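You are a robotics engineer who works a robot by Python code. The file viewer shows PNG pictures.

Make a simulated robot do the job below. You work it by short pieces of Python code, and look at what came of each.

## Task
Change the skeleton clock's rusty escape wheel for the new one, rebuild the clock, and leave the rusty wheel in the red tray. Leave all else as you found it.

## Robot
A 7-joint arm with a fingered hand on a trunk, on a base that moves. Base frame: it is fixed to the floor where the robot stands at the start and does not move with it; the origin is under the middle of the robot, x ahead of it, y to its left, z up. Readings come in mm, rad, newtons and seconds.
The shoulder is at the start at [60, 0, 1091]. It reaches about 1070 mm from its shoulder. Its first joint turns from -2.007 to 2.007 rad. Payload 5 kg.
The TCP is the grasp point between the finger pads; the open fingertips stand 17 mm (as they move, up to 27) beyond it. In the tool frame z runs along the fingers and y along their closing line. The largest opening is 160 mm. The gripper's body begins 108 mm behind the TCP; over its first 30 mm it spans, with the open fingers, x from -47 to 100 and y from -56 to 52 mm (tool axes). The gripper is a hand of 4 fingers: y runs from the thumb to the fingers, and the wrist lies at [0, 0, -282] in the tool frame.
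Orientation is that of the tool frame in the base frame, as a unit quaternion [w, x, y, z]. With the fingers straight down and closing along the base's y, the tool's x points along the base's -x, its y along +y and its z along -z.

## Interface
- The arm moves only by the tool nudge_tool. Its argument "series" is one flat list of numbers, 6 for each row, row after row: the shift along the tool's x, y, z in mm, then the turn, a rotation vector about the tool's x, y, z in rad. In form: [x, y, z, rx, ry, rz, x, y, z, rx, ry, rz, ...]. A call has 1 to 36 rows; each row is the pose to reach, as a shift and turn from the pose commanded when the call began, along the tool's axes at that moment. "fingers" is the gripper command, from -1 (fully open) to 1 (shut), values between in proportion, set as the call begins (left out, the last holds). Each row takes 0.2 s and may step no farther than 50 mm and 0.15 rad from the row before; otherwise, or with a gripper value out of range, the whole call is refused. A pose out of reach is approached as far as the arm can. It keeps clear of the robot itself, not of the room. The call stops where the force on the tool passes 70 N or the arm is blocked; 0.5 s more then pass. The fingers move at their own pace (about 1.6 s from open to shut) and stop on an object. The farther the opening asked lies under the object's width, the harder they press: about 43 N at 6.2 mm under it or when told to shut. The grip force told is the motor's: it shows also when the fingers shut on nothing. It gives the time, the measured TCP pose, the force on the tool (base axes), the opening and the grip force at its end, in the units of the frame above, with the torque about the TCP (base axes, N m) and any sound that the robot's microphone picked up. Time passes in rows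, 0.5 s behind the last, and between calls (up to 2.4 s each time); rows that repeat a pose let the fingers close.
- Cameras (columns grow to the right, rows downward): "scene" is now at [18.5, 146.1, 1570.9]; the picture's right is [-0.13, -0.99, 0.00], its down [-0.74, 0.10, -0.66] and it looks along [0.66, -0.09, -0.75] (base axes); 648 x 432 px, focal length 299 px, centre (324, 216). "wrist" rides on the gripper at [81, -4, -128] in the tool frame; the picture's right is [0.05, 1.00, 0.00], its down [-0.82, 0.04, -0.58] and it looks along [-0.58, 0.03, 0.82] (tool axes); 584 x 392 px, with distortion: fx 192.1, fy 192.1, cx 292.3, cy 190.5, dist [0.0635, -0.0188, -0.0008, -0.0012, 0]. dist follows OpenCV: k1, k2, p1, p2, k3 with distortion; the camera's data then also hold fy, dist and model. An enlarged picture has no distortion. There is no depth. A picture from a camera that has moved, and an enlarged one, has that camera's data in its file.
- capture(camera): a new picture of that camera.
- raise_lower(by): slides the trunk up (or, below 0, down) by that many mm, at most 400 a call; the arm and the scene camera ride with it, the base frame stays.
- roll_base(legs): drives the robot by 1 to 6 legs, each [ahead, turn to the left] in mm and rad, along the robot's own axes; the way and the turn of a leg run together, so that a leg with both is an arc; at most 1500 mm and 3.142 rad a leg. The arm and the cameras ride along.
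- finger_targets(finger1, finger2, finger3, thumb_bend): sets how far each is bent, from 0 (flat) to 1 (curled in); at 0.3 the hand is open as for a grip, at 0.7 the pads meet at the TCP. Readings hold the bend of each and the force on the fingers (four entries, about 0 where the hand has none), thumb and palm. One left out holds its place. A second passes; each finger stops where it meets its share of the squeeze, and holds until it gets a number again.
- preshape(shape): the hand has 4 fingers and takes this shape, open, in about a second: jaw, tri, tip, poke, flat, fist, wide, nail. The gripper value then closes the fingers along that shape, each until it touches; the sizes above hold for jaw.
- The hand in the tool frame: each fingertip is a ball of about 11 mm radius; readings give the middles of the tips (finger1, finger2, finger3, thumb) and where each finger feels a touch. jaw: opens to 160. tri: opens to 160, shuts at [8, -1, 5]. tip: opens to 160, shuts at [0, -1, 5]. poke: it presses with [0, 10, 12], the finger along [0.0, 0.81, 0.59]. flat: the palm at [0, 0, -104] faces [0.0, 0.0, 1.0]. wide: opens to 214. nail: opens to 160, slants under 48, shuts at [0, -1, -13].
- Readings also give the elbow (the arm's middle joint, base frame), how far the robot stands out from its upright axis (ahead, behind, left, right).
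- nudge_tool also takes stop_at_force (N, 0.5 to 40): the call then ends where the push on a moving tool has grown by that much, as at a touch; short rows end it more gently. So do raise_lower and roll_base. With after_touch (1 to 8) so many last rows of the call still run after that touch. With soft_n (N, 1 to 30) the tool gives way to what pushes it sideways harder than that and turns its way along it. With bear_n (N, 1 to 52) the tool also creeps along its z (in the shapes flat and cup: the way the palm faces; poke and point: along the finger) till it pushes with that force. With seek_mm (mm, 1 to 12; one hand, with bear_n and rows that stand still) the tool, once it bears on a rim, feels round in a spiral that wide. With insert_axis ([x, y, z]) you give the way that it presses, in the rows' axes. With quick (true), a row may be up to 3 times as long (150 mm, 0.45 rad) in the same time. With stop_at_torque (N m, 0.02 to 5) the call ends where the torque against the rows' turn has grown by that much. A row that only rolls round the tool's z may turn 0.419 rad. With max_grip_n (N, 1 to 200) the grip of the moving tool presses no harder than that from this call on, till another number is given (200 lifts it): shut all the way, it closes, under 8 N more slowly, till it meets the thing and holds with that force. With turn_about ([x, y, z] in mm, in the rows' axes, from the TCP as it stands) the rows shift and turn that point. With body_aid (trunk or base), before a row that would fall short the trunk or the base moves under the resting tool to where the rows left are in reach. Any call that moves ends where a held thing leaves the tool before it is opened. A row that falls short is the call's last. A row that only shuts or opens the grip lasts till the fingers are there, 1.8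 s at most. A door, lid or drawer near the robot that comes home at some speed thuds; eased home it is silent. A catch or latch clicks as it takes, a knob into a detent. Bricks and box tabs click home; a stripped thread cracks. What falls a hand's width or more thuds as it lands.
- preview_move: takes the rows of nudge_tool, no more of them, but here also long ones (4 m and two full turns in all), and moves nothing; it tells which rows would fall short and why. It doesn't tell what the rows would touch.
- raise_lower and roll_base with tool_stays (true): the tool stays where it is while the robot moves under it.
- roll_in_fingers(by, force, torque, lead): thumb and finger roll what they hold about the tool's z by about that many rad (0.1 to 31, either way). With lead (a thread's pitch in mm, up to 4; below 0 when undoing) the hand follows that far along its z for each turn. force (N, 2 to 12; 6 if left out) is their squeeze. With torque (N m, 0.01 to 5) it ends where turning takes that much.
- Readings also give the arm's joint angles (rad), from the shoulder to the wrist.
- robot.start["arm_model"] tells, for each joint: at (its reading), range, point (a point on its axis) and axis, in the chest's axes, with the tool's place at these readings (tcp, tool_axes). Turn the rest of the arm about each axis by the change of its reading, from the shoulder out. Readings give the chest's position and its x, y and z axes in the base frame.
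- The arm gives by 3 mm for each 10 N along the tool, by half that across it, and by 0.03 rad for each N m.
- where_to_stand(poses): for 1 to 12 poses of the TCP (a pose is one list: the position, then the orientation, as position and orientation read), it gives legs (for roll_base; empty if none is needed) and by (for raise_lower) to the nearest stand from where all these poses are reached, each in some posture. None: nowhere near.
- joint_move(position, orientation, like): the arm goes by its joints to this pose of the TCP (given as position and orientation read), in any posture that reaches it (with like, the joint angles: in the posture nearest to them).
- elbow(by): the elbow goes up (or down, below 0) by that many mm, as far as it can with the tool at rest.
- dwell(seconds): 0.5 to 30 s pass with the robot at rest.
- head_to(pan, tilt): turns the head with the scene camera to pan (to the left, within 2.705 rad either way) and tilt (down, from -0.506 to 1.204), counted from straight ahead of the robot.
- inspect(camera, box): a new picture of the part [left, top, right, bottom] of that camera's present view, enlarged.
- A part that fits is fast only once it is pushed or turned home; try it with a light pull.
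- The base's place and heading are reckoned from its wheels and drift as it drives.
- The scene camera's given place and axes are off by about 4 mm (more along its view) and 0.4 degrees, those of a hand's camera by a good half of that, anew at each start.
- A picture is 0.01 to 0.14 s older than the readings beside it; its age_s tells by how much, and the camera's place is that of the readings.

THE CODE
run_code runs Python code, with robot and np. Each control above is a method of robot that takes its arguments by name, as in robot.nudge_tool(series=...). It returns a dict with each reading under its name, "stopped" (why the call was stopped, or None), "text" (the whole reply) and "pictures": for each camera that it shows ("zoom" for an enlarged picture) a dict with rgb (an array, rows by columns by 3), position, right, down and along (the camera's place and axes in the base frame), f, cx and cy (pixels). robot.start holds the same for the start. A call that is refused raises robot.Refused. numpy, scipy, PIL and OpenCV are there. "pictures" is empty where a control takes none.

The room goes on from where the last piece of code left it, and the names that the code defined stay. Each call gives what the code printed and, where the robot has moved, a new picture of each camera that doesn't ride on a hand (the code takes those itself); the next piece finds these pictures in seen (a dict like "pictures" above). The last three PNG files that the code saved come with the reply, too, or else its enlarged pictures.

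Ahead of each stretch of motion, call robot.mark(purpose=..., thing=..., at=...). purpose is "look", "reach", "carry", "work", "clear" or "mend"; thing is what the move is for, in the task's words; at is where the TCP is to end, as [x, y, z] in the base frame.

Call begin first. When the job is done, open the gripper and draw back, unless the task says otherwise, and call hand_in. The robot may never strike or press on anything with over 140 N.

Request:
begin()

```text
The code runs in /workdir/runs/start0.
t: 0.0
position: [441.7, -277.6, 1032.4]
orientation: [0.001, 0.0, 1.0, 0.0]
force: [0.6, 0.4, 0.5]
wrist_torque: [-0.05, -0.04, -0.01]
finger_gap: 160.1
grasp_force: 0.0
shape: jaw
bend: [0.3, 0.3, 0.3, 0.3]
finger forces: [0.0, 0.0, 0.0, 0.0, 0.1, 0.0]
fingertips: [[29.8, 90.1, 6.8], [0.0, 89.4, 6.8], [-30.2, 90.3, 7.2], [-0.4, -92.4, 3.9]]
joint angles: [0.648, 0.178, 0.023, 1.885, -0.356, 1.269, -2.548]
elbow: [144.5, -65.0, 1465.5]
trunk travel left (down, up): [-700.0, 290.0]
robot x, y, heading: [-1.9, 1.9, -0.004]
stands out: [509.0, 302.0, 345.0, 385.0]
chest position: [-0.1, 0.3, 1090.3]
chest axes: [[1.0, 0.0, 0.0], [0.0, 1.0, 0.0], [0.0, 0.0, 1.0]]
head pan, tilt: [-0.131, 0.848]
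at 0 s; pictures: scene
```

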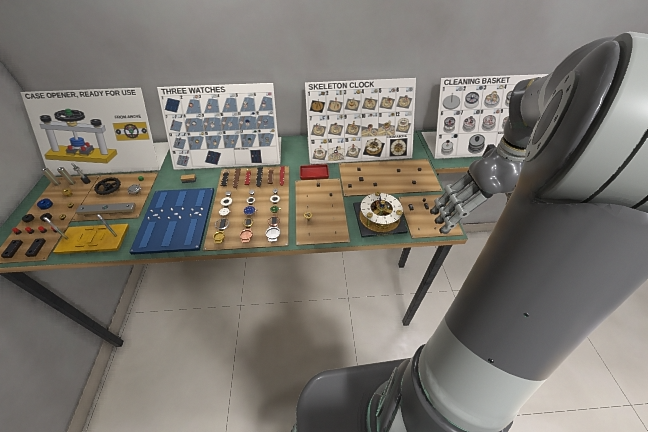

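```python
from PIL import Image
import cv2
print(robot.start.keys())
print(robot.start['text'] if 'text' in robot.start else '')
print(robot.start['arm_model'])
def sv(p,name):
    Image.fromarray(p['rgb']).save(name)
r=robot.inspect(camera='scene',box=[300,72,420,168])
print(r['text']); p=r['pictures']['zoom']; print({k:v for k,v in p.items() if k!='rgb'}, p['rgb'].shape)
sv(p,'a.png')
r=robot.inspect(camera='scene',box=[285,150,465,255])
sv(r['pictures']['zoom'],'b.png')
r=robot.inspect(camera='scene',box=[345,180,425,245])
sv(r['pictures']['zoom'],'c.png')
```

```text
dict_keys(['stopped', 'text', 't', 'position', 'orientation', 'force', 'wrist_torque', 'finger_gap', 'grasp_force', 'shape', 'bend', 'finger forces', 'fingertips', 'joint angles', 'elbow', 'trunk travel left (down, up)', 'robot x, y, heading', 'stands out', 'chest position', 'chest axes', 'head pan, tilt', 'pictures', 'arm_model'])
t: 0.0
position: [441.7, -277.6, 1032.4]
orientation: [0.001, 0.0, 1.0, 0.0]
force: [0.6, 0.4, 0.5]
wrist_torque: [-0.05, -0.04, -0.01]
finger_gap: 160.1
grasp_force: 0.0
shape: jaw
bend: [0.3, 0.3, 0.3, 0.3]
finger forces: [0.0, 0.0, 0.0, 0.0, 0.1, 0.0]
fingertips: [[29.8, 90.1, 6.8], [0.0, 89.4, 6.8], [-30.2, 90.3, 7.2], [-0.4, -92.4, 3.9]]
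joint angles: [0.648, 0.178, 0.023, 1.885, -0.356, 1.269, -2.548]
elbow: [144.5, -65.0, 1465.5]
trunk travel left (down, up): [-700.0, 290.0]
robot x, y, heading: [-1.9, 1.9, -0.004]
stands out: [509.0, 302.0, 345.0, 385.0]
chest position: [-0.1, 0.3, 1090.3]
chest axes: [[1.0, 0.0, 0.0], [0.0, 1.0, 0.0], [0.0, 0.0, 1.0]]
head pan, tilt: [-0.131, 0.848]
{'at': [0.64804, 0.17802, 0.02234, 1.88548, -0.35552, 1.26868, -2.54818], 'range': [[-1.95477, 1.95477], [-0.31416, 2.70526], [-2.56563, 2.56563], [0.03491, 2.56563], [-2.86234, 2.86234], [-2.86234, 2.86234], [-3.00197, 3.00197]], 'point': [[60.0, 0.0, -99.9], [60.0, 0.0, 0.1], [76.3, -12.4, 114.3], [146.1, -64.1, 373.8], [251.1, -139.9, 349.2], [442.3, -277.6, 222.7], [442.3, -277.5, 152.7]], 'axis': [[0.0, 0.0, -1.0], [0.6037, 0.7972, 0.0], [0.1411, -0.1069, 0.9842], [0.586, 0.8103, 0.0039], [0.715, -0.5148, -0.473], [0.7184, 0.4847, -0.499], [0.001, 0.0009, -1.0]], 'slides': [False, False, False, False, False, False, False], 'tcp': [442.6, -277.3, -59.0], 'tool_axes': [[-1.0, 0.0001, -0.001], [0.0001, 1.0, 0.0009], [0.001, 0.0009, -1.0]]}
4.50 times; it has an f, cx and cy of its own
{'position': array([  18.5,  146.1, 1570.9]), 'right': array([-0.1311, -0.9914,  0.    ]), 'down': array([-0.7438,  0.0983, -0.6612]), 'along': array([ 0.6555, -0.0866, -0.7502]), 'f': 1345.9, 'cx': 162.0, 'cy': 648.0, 'age_s': 0.036} (432, 648, 3)
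at 0 s; pictures: a.png, b.png, c.png
```

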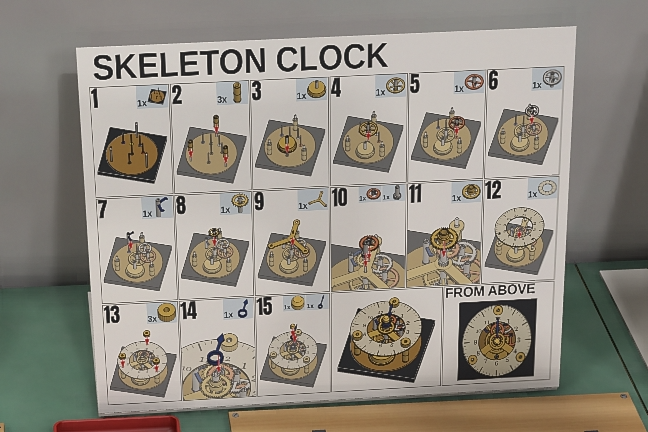

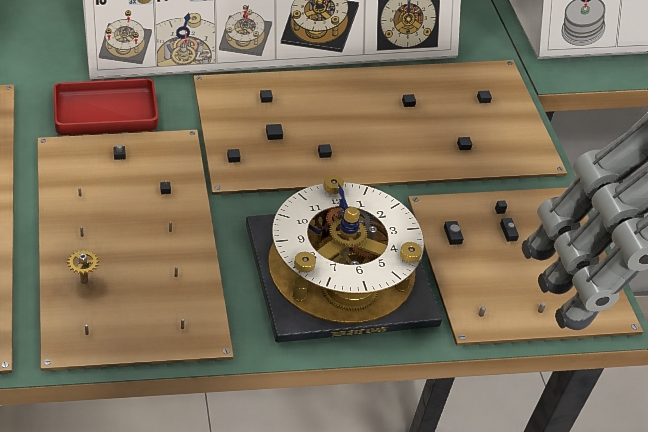

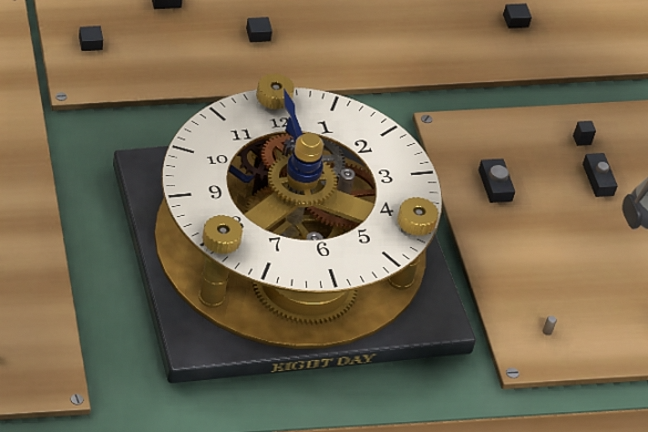

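```python
def zoom(box,name=None,cam='scene',up=1):
    r=robot.inspect(camera=cam,box=[float(b) for b in box]); p=r['pictures']['zoom']
    if name:
        im=Image.fromarray(p['rgb'])
        if up!=1: im=im.resize((int(im.width*up),int(im.height*up)),Image.LANCZOS)
        im.save(name)
    return p
p=zoom([305,86,365,126],'a.png',up=2); print(p['f'],p['rgb'].shape)
p=zoom([360,84,420,124],'b.png',up=2)
p=zoom([305,112,365,162],'c.png',up=2)
```

```text
3230.1 (432, 648, 3)
at 0 s; pictures: a.png, b.png, c.png
```

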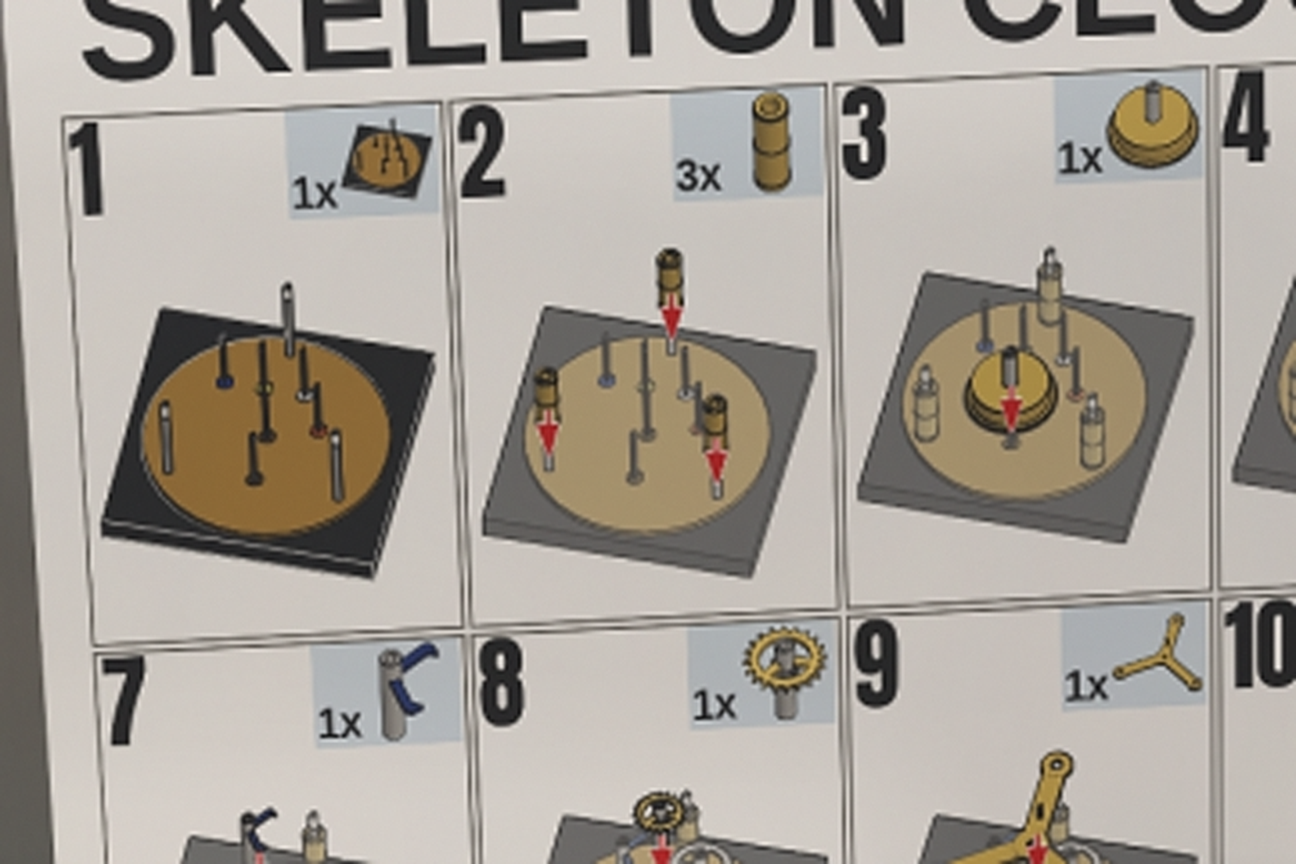

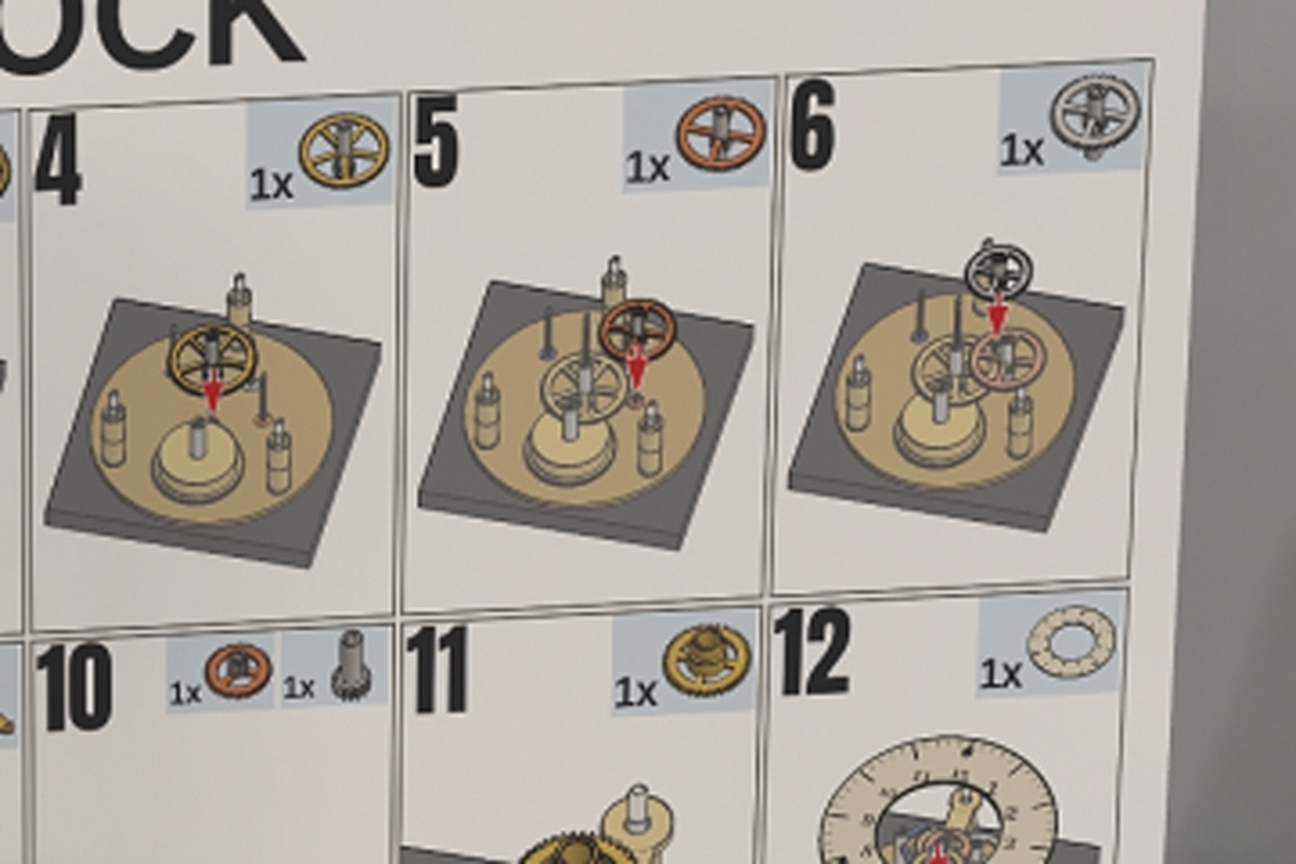

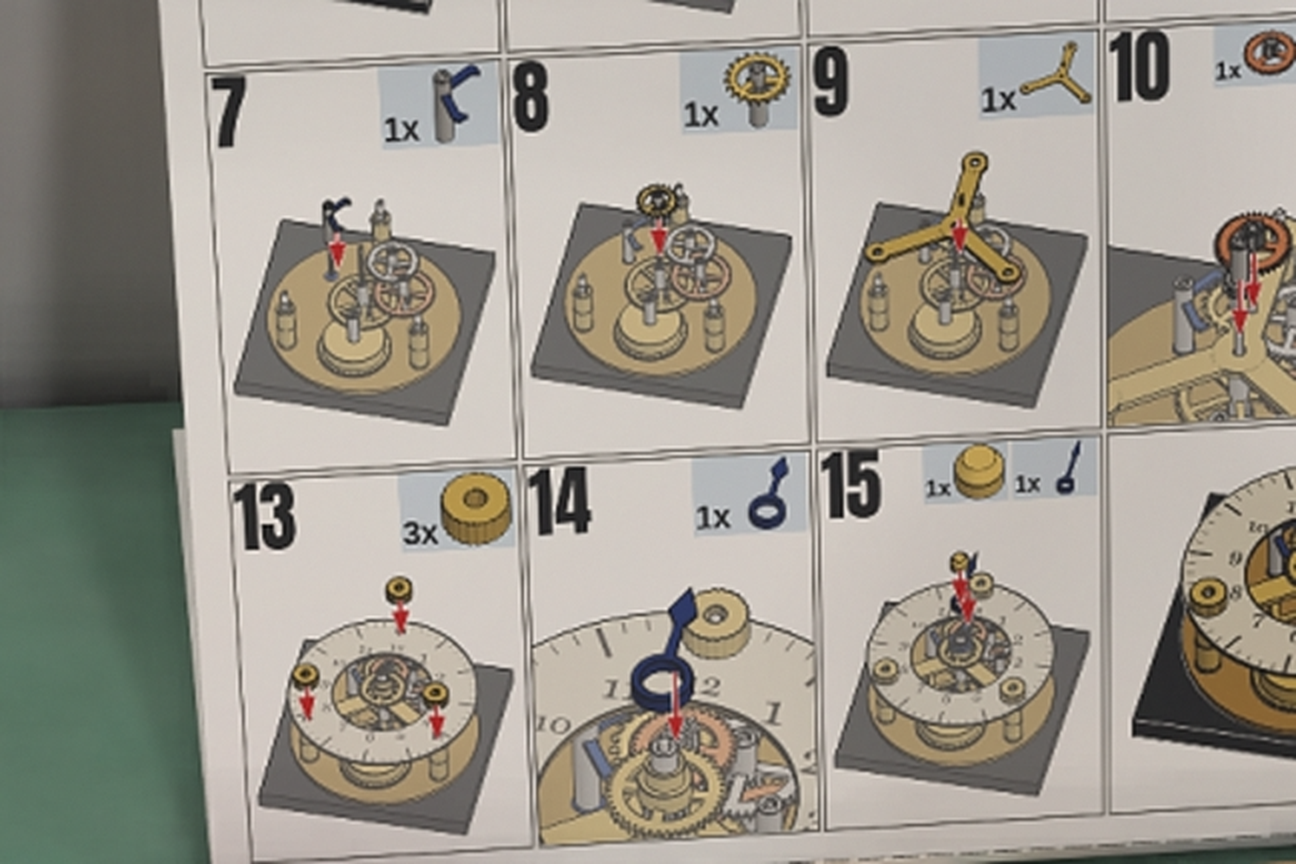

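```python
p=zoom([355,110,400,140],'a.png',up=2)
p=zoom([358,132,418,162],'b.png',up=2)
p=zoom([312,132,366,164],'c.png',up=2)
```

```text
at 0 s; pictures: a.png, b.png, c.png
```

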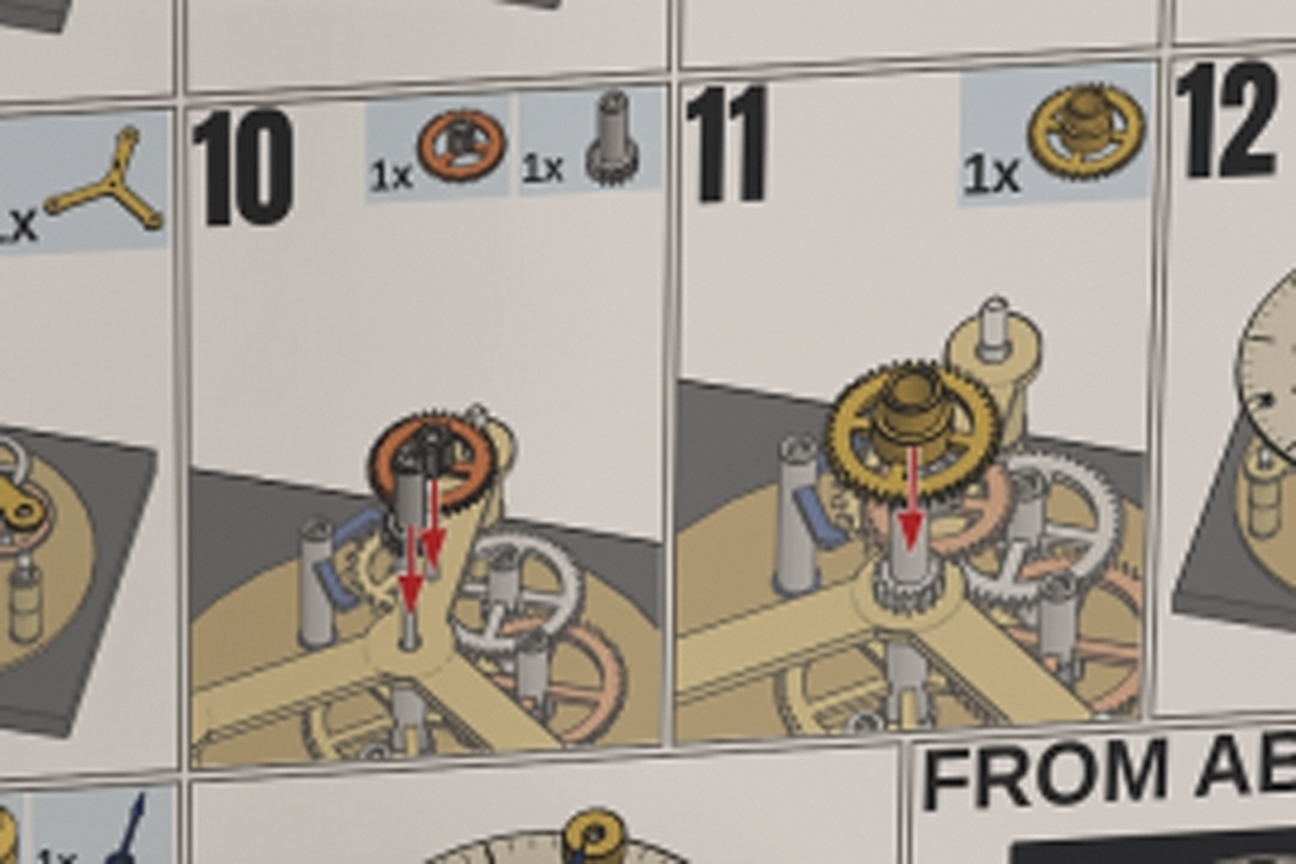

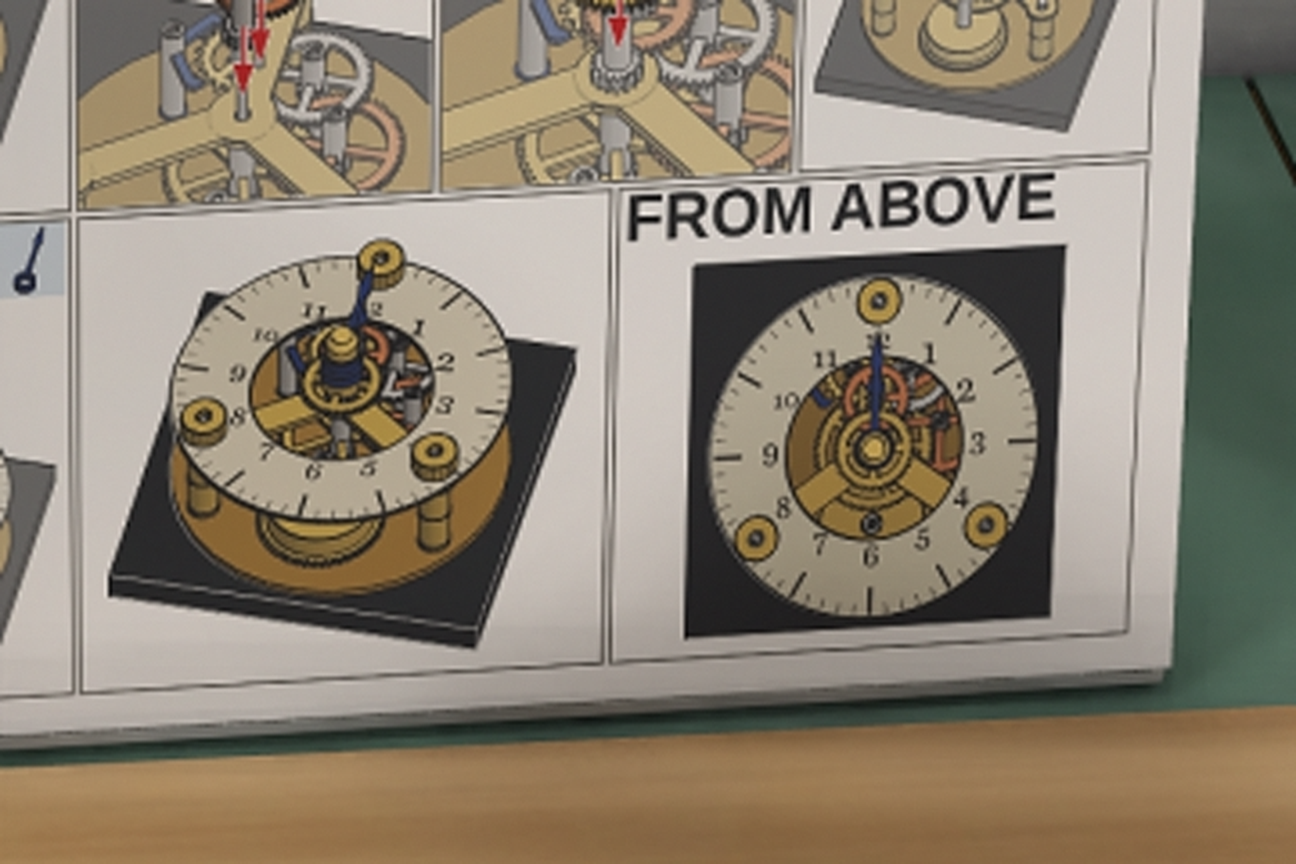

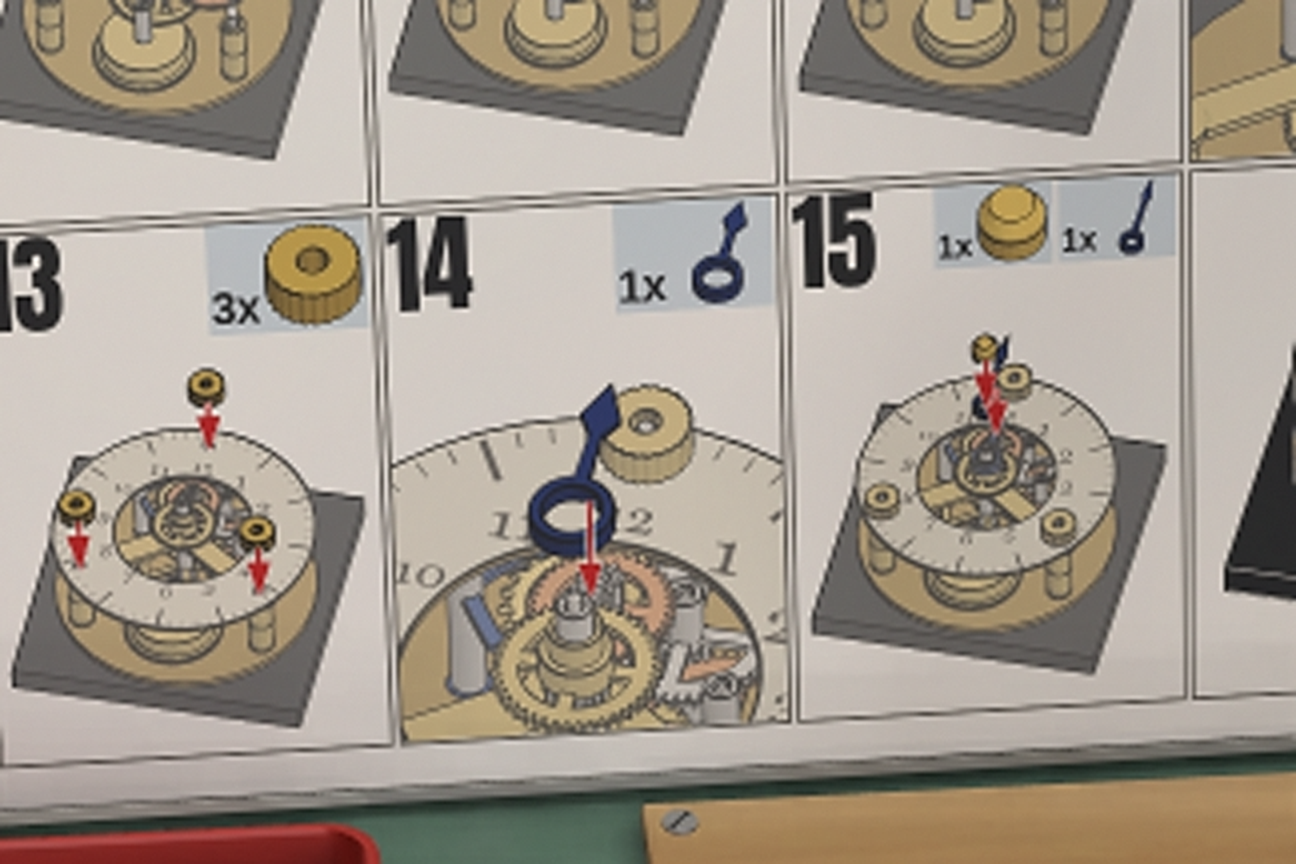

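```python
p=zoom([285,160,375,250],'a.png',up=2); print(p['rgb'].shape)
p=zoom([335,158,445,208],'b.png',up=2); print(p['rgb'].shape)
p=zoom([395,190,470,250],'c.png',up=2); print(p['rgb'].shape)
```

```text
(432, 648, 3)
(432, 648, 3)
(432, 648, 3)
at 0 s; pictures: a.png, b.png, c.png
```

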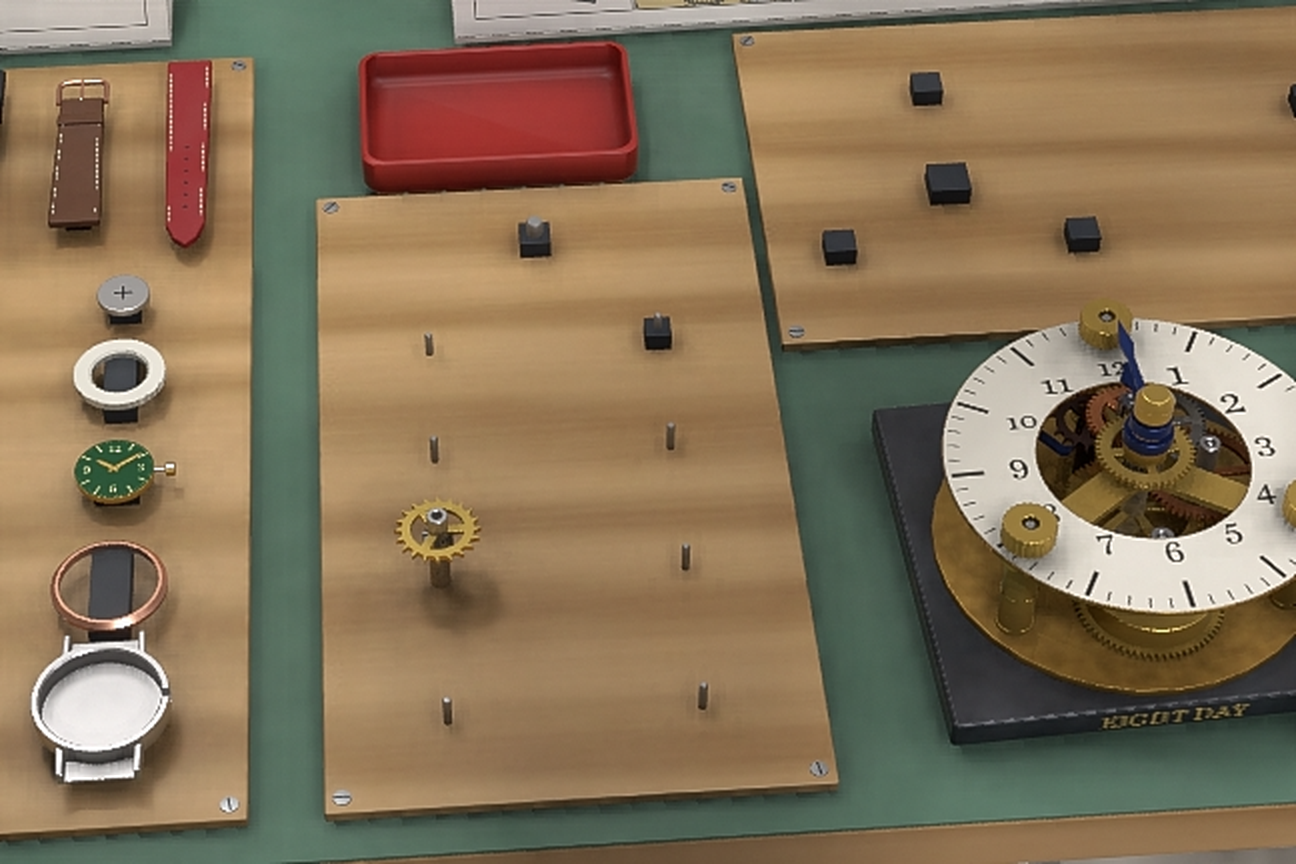

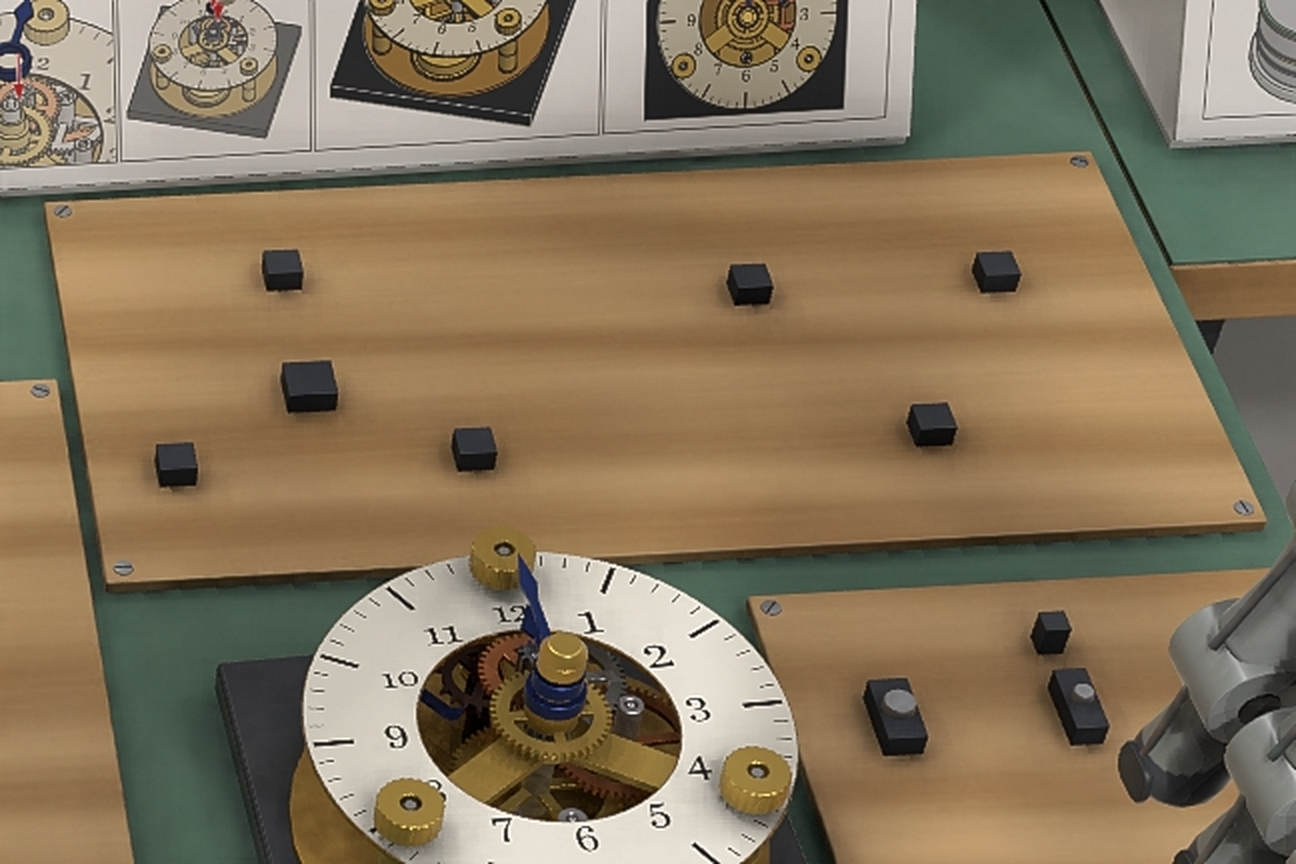

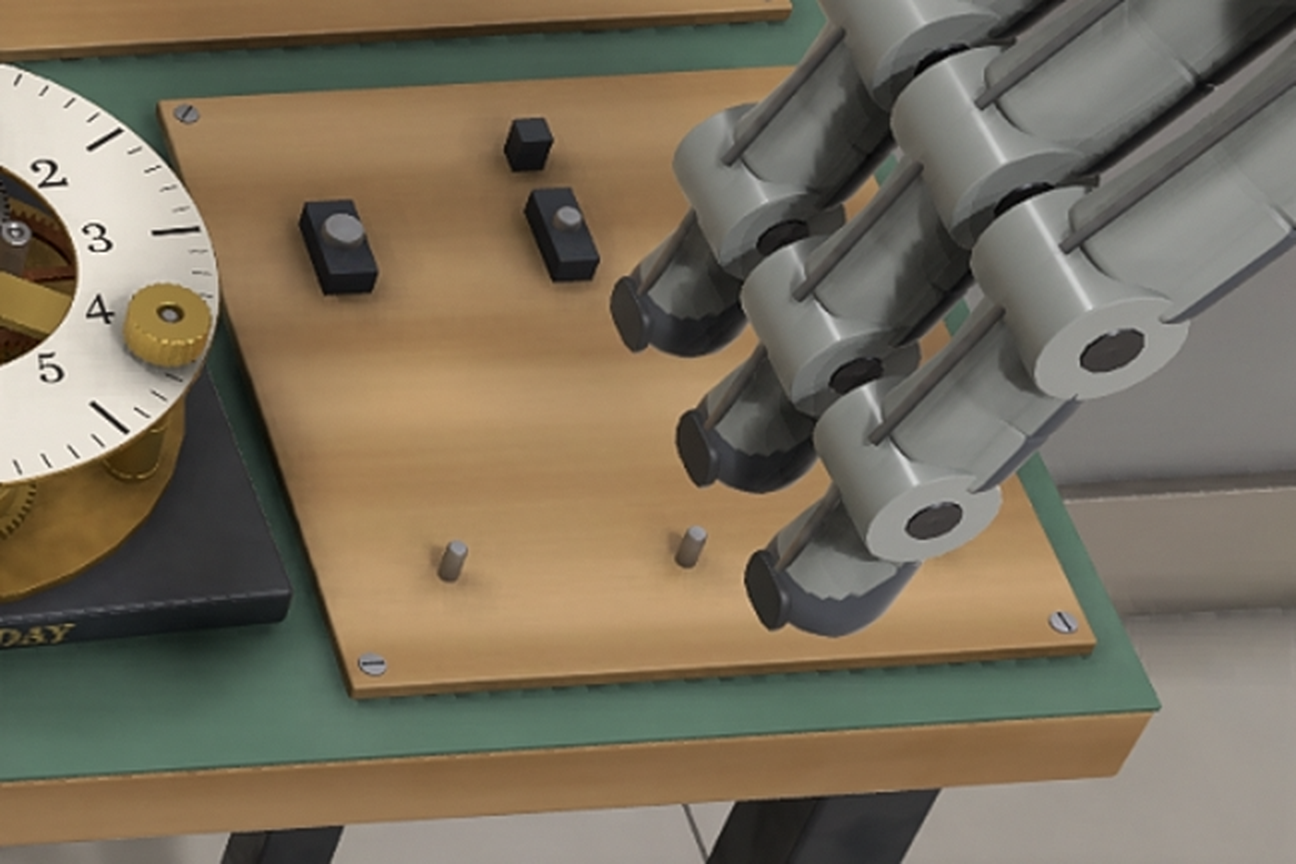

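```python
r=robot.capture(camera='wrist'); print(r['text']); w0=r['pictures']['wrist']; print({k:v for k,v in w0.items() if k!='rgb'})
Image.fromarray(w0['rgb']).resize((1168,784),Image.LANCZOS).save('a.png')
r=robot.capture(camera='scene'); s0=r['pictures']['scene']; print({k:v for k,v in s0.items() if k!='rgb'})
Image.fromarray(s0['rgb']).resize((1296,864),Image.LANCZOS).save('b.png')
```

```text
taken
{'position': array([ 361.6, -281.1, 1159.7]), 'right': array([-0.052 ,  0.9987,  0.002 ]), 'down': array([0.8151, 0.0412, 0.5778]), 'along': array([ 0.5769,  0.0317, -0.8162]), 'f': 192.1, 'cx': 292.3, 'cy': 190.5, 'fy': 192.1, 'dist': array([ 0.0635, -0.0188, -0.0008, -0.0012,  0.    ]), 'model': 'radial', 'age_s': 0.022}
{'position': array([  18.5,  146.1, 1570.9]), 'right': array([-0.1311, -0.9914,  0.    ]), 'down': array([-0.7438,  0.0983, -0.6612]), 'along': array([ 0.6555, -0.0866, -0.7502]), 'f': 299.1, 'cx': 324.0, 'cy': 216.0, 'age_s': 0.036}
at 0 s; pictures: a.png, b.png
```

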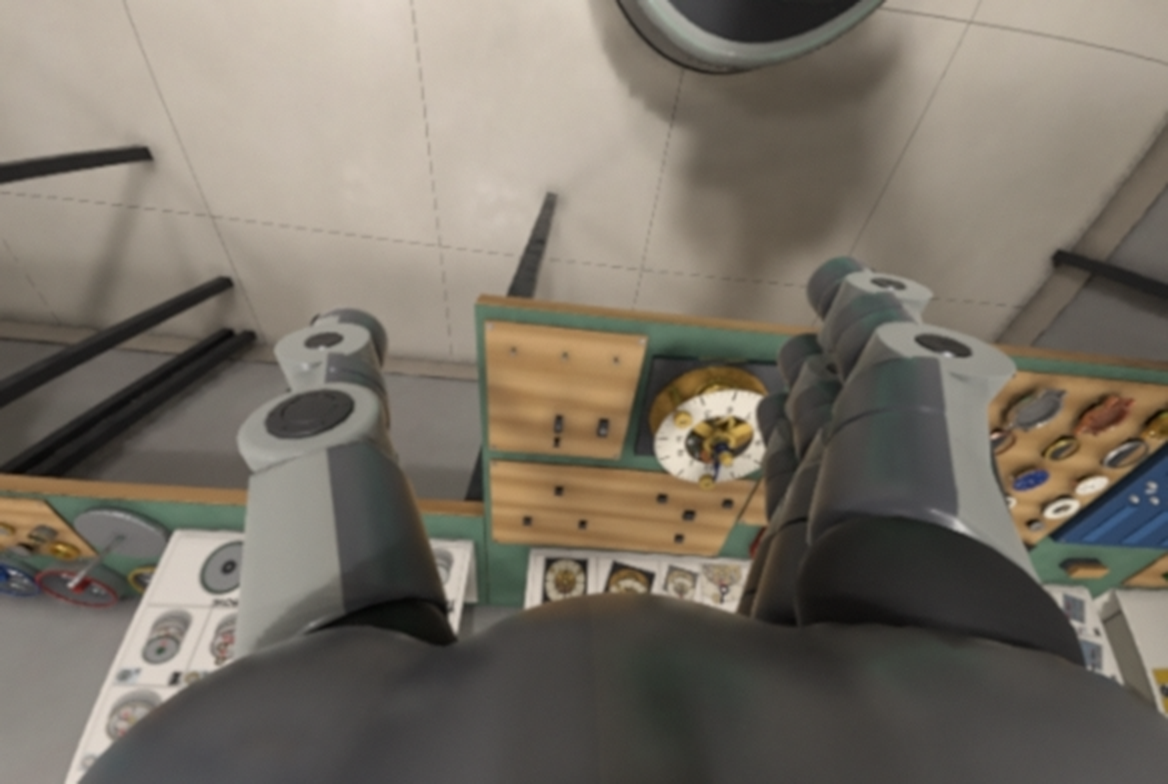

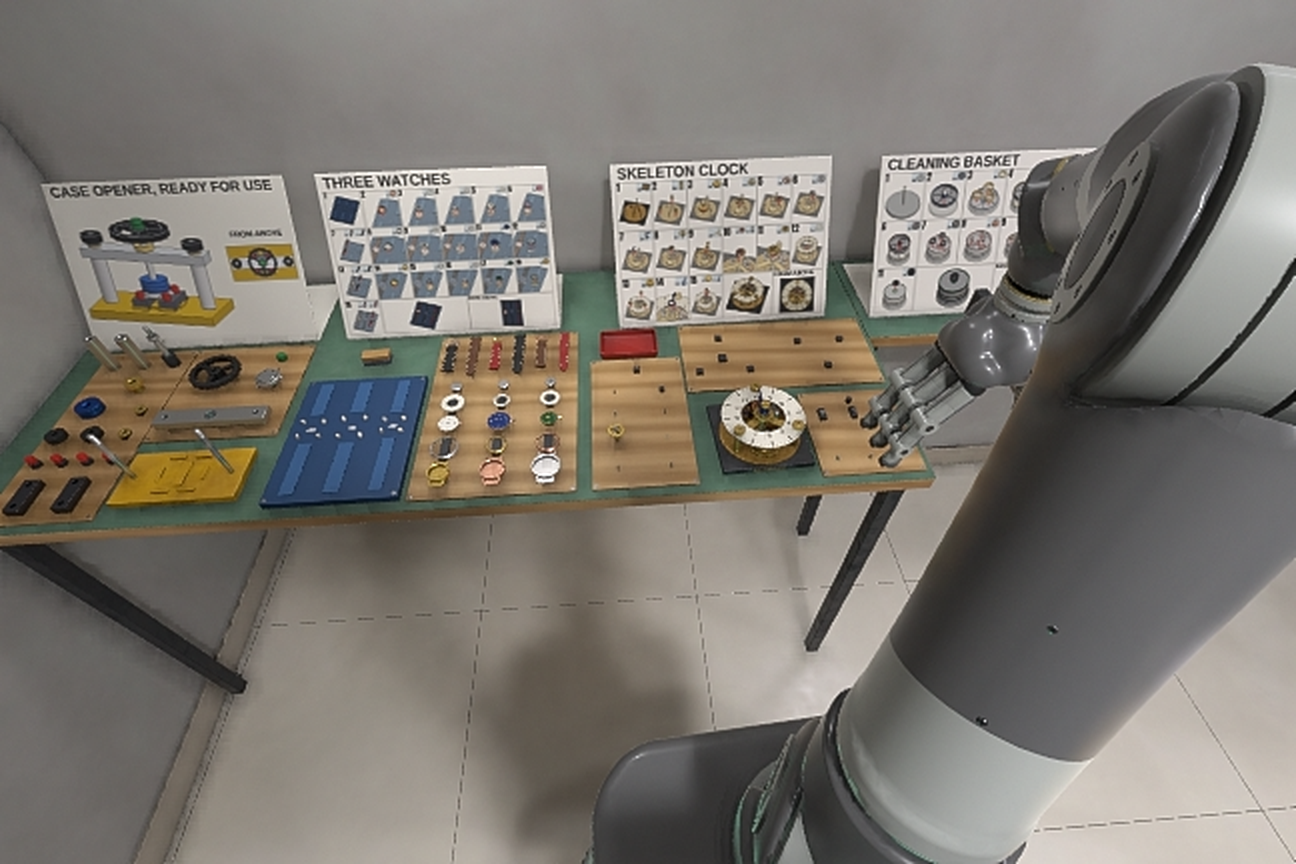

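```python
def ray(p,u,v):
    x=(u-p['cx'])/p['f']; y=(v-p['cy'])/p.get('fy',p['f'])
    if 'dist' in p and p['dist'] is not None and np.any(p['dist']):
        K=np.array([[p['f'],0,p['cx']],[0,p.get('fy',p['f']),p['cy']],[0,0,1]])
        x,y=cv2.undistortPoints(np.array([[[u,v]]],float),K,np.array(p['dist'],float))[0,0]
    d=np.array(p['along'])+x*np.array(p['right'])+y*np.array(p['down'])
    return np.array(p['position'],float), d/np.linalg.norm(d)
def onz(p,u,v,z):
    o,d=ray(p,u,v); return o+d*(z-o[2])/d[2]
def tri(*obs):
    A=np.zeros((3,3)); b=np.zeros(3); R=[]
    for p,u,v in obs:
        o,d=ray(p,u,v); M=np.eye(3)-np.outer(d,d); A+=M; b+=M@o; R.append((o,M))
    X=np.linalg.solve(A,b)
    return X.round(1),[round(float(np.linalg.norm(M@(X-o))),1) for o,M in R]
def proj(p,X):
    X=np.array(X,float)-np.array(p['position']); z=X@np.array(p['along']); x=X@np.array(p['right'])/z; y=X@np.array(p['down'])/z
    if 'dist' in p and p['dist'] is not None and np.any(p['dist']):
        k1,k2,p1,p2,k3=p['dist']; r2=x*x+y*y; f=1+k1*r2+k2*r2*r2
        x,y=x*f+2*p1*x*y+p2*(r2+2*x*x), y*f+p1*(r2+2*y*y)+2*p2*x*y
    return np.array([p['cx']+p['f']*x,p['cy']+p.get('fy',p['f'])*y])
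W1=zoom([235,150,385,270],'a.png',cam='wrist',up=2); print({k:v for k,v in W1.items() if k!='rgb'},W1['rgb'].shape)
W2=zoom([315,175,395,250],'b.png',cam='wrist',up=2)
S1=zoom([345,180,465,245],'c.png',up=2)
```

```text
{'position': array([ 361.6, -281.1, 1159.7]), 'right': array([-0.052 ,  0.9987,  0.002 ]), 'down': array([0.8151, 0.0412, 0.5778]), 'along': array([ 0.5769,  0.0317, -0.8162]), 'f': 631.3, 'cx': 234.9, 'cy': 132.4, 'age_s': 0.022} (391, 584, 3)
at 0 s; pictures: a.png, b.png, c.png
```

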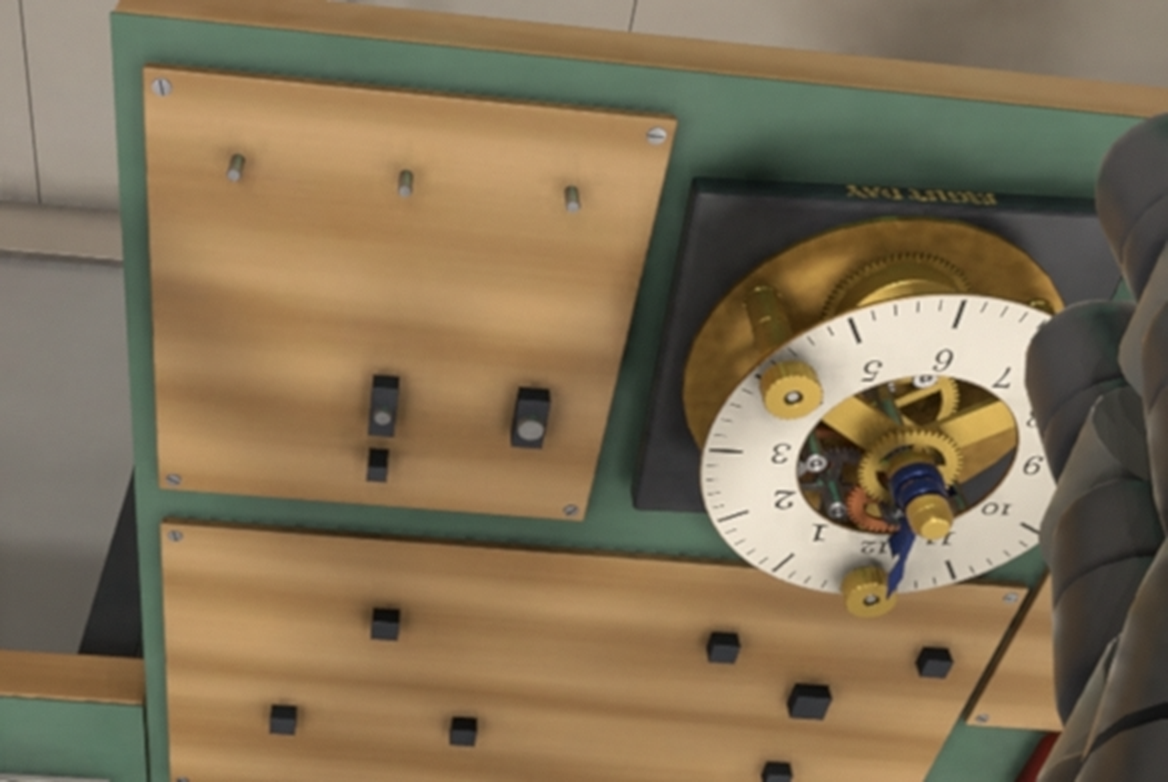

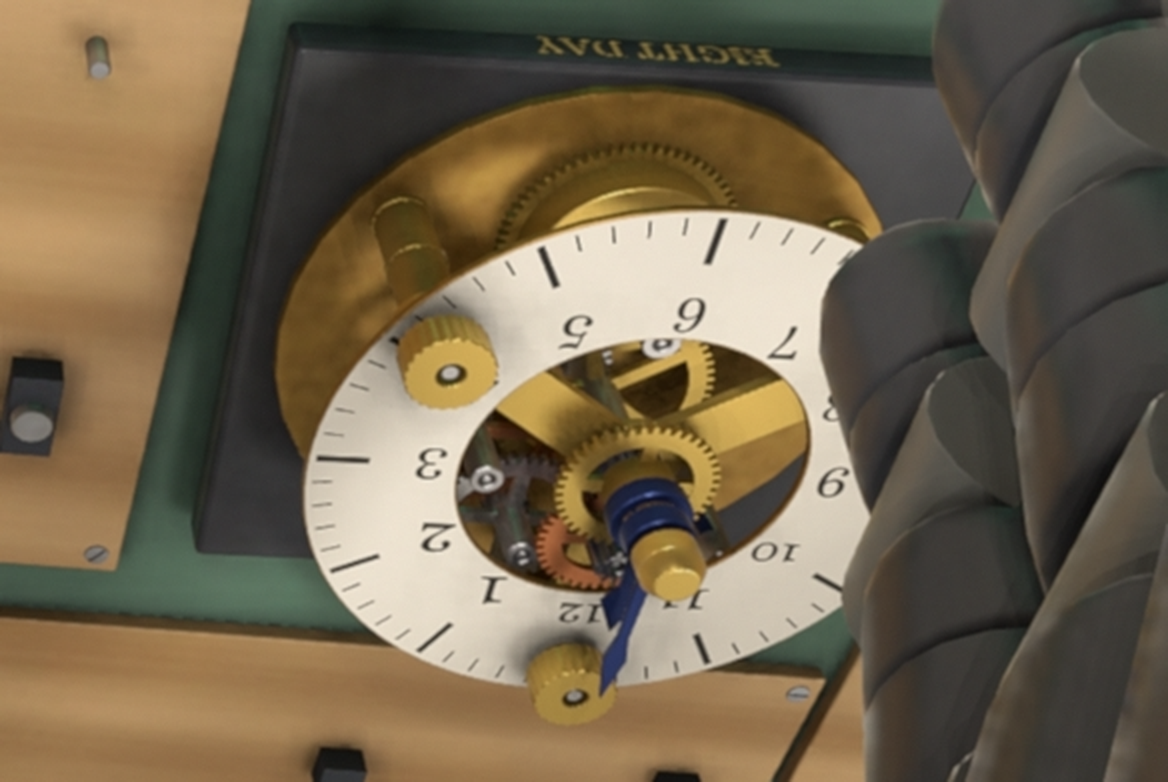

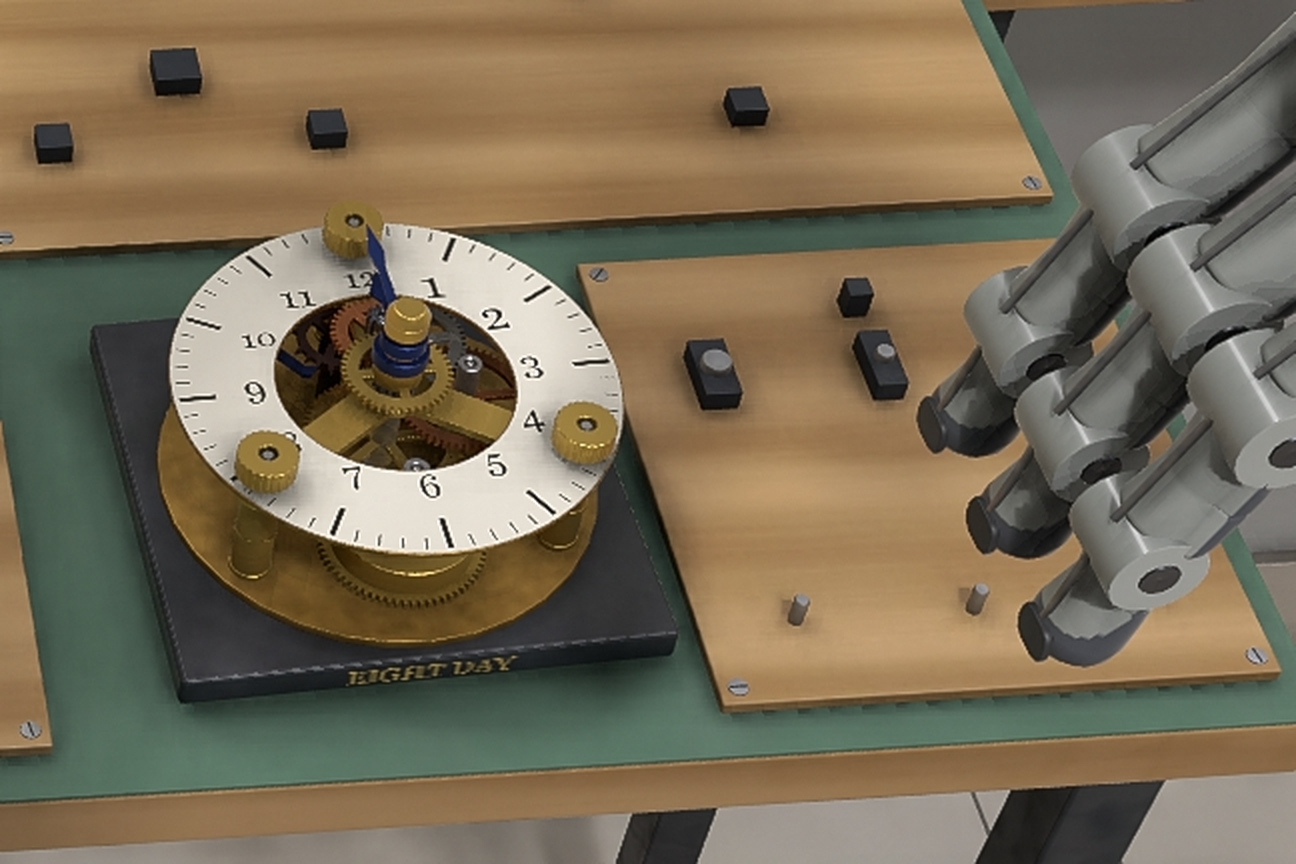

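```python
def H(p,U,V,up=2): return (p,U/up,V/up)
pairs={'screwFL':((738,687),W1,(656,135)),'screwFR':((1256,655),W1,(162,88)),'screwBL':((598,274),W1,(571,511)),
'screw2R':((1031,182),W1,(176,536)),'screw2L':((5,237),W1,(1010,598)),
'pin1top':((801,598),W1,(573,206)),'pin2top':((981,588),W1,(405,191)),
'hourpeg':((717,359),W1,(530,429)),'minpeg':((886,350),W1,(383,418)),
'nut4':((586,424),W2,(450,373)),'nut12':((354,221),W2,(574,696)),'cap':((408,309),W2,(677,581)),'arb3':((471,363),W2,(487,479)),'barrel':((416,466),W2,(661,345)),
'tick3in':((573,364),W2,(369,461)),'tick6in':((443,519),W2,(709,264)),'mintip':((369,227),W2,(603,694))}
for k,(s,w,x) in pairs.items(): print(k,tri(H(S1,*s),H(w,*x)))
```

```text
screwFL (array([ 555. , -211.7,  814.8]), [1.9, 1.9])
screwFR (array([ 540.9, -362.2,  823.8]), [1.3, 1.3])
screwBL (array([ 727.2, -221.9,  812.3]), [2.9, 2.9])
screw2R (array([ 747.7, -378.2,  814.4]), [3.5, 3.5])
screw2L (array([772.8, -31.7, 809.5]), [2.9, 2.9])
pin1top (array([ 577. , -236.3,  824.7]), [2.5, 2.5])
pin2top (array([ 572.1, -289.3,  827.3]), [2.2, 2.2])
hourpeg (array([ 674.4, -242.6,  823.7]), [3.1, 3.1])
minpeg (array([ 669. , -295.6,  826.4]), [3.0, 3.0])
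nut4 (array([ 610.2, -170.4,  874.4]), [2.6, 2.6])
nut12 (array([ 702.4, -124.6,  872.8]), [3.0, 3.0])
cap (array([ 644.8, -123.5,  892.9]), [2.9, 2.9])
arb3 (array([ 652.9, -150.6,  858. ]), [2.7, 2.7])
barrel (array([ 615.1, -123.6,  857.6]), [2.5, 2.5])
tick3in (array([ 643. , -178.2,  864.2]), [2.6, 2.6])
tick6in (array([ 588.8, -123.5,  864.6]), [2.2, 2.2])
mintip (array([ 689. , -124.4,  883.3]), [2.9, 2.9])
at 0 s; pictures: none, as the robot has not moved
```

```python
SL=zoom([285,160,375,250]); SB=zoom([335,158,445,208])
for k,(U,V,z) in {'pinL1':(429,354,812),'pinL2':(434,460,812),'new':(441,584,812),'pinL4':(448,722,812),'pinR1':(657,322,820),'pinR2':(670,447,812),'pinR3':(685,568,812),'pinR4':(703,707,812),'blk':(534,230,820),'tray':(498,125,810)}.items():
    print(k,onz(*H(SL,U,V),z).round(1))
for k,(U,V,z) in {'b12':(282,262,820),'bc':(309,375,820),'b8':(176,455,820),'b4':(474,440,820),'d1':(749,276,820),'d2':(996,263,820),'d3':(932,416,820)}.items():
    print(k,onz(*H(SB,U,V),z).round(1))
q=[0,0,1,0]
poses=[[645,-123,880]+q,[645,-123,940]+q,[570,-340,820]+q,[835,-300,830]+q,[835,-300,920]+q,[830,-100,830]+q,[840,50,820]+q,[840,50,920]+q,[640,90,840]+q,[580,0,830]+q]
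r=robot.where_to_stand(poses=poses); print(r['text'])
```

```text
pinL1 [780.1 106.3 812. ]
pinL2 [726.  109.6 812. ]
new [667.1 112.8 812. ]
pinL4 [606.6 116.3 812. ]
pinR1 [777.7  20.7 820. ]
pinR2 [721.2  24.2 812. ]
pinR3 [663.2  27.6 812. ]
pinR4 [601.7  31.  812. ]
blk [833.9  60.3 820. ]
tray [908.8  66.2 810. ]
b12 [ 900.6 -107.5  820. ]
bc [ 844.6 -104.5  820. ]
b8 [813.2 -55.3 820. ]
b4 [ 807.8 -149.3  820. ]
d1 [ 873.5 -258.3  820. ]
d2 [ 869.2 -341.1  820. ]
d3 [ 799.7 -295.6  820. ]
legs: [[0.0, -0.321], [237.2, 0.0], [0.0, 0.321]]
by: 0.0
at 0 s; pictures: scene, 019_zoom.png, 020_zoom.png
```

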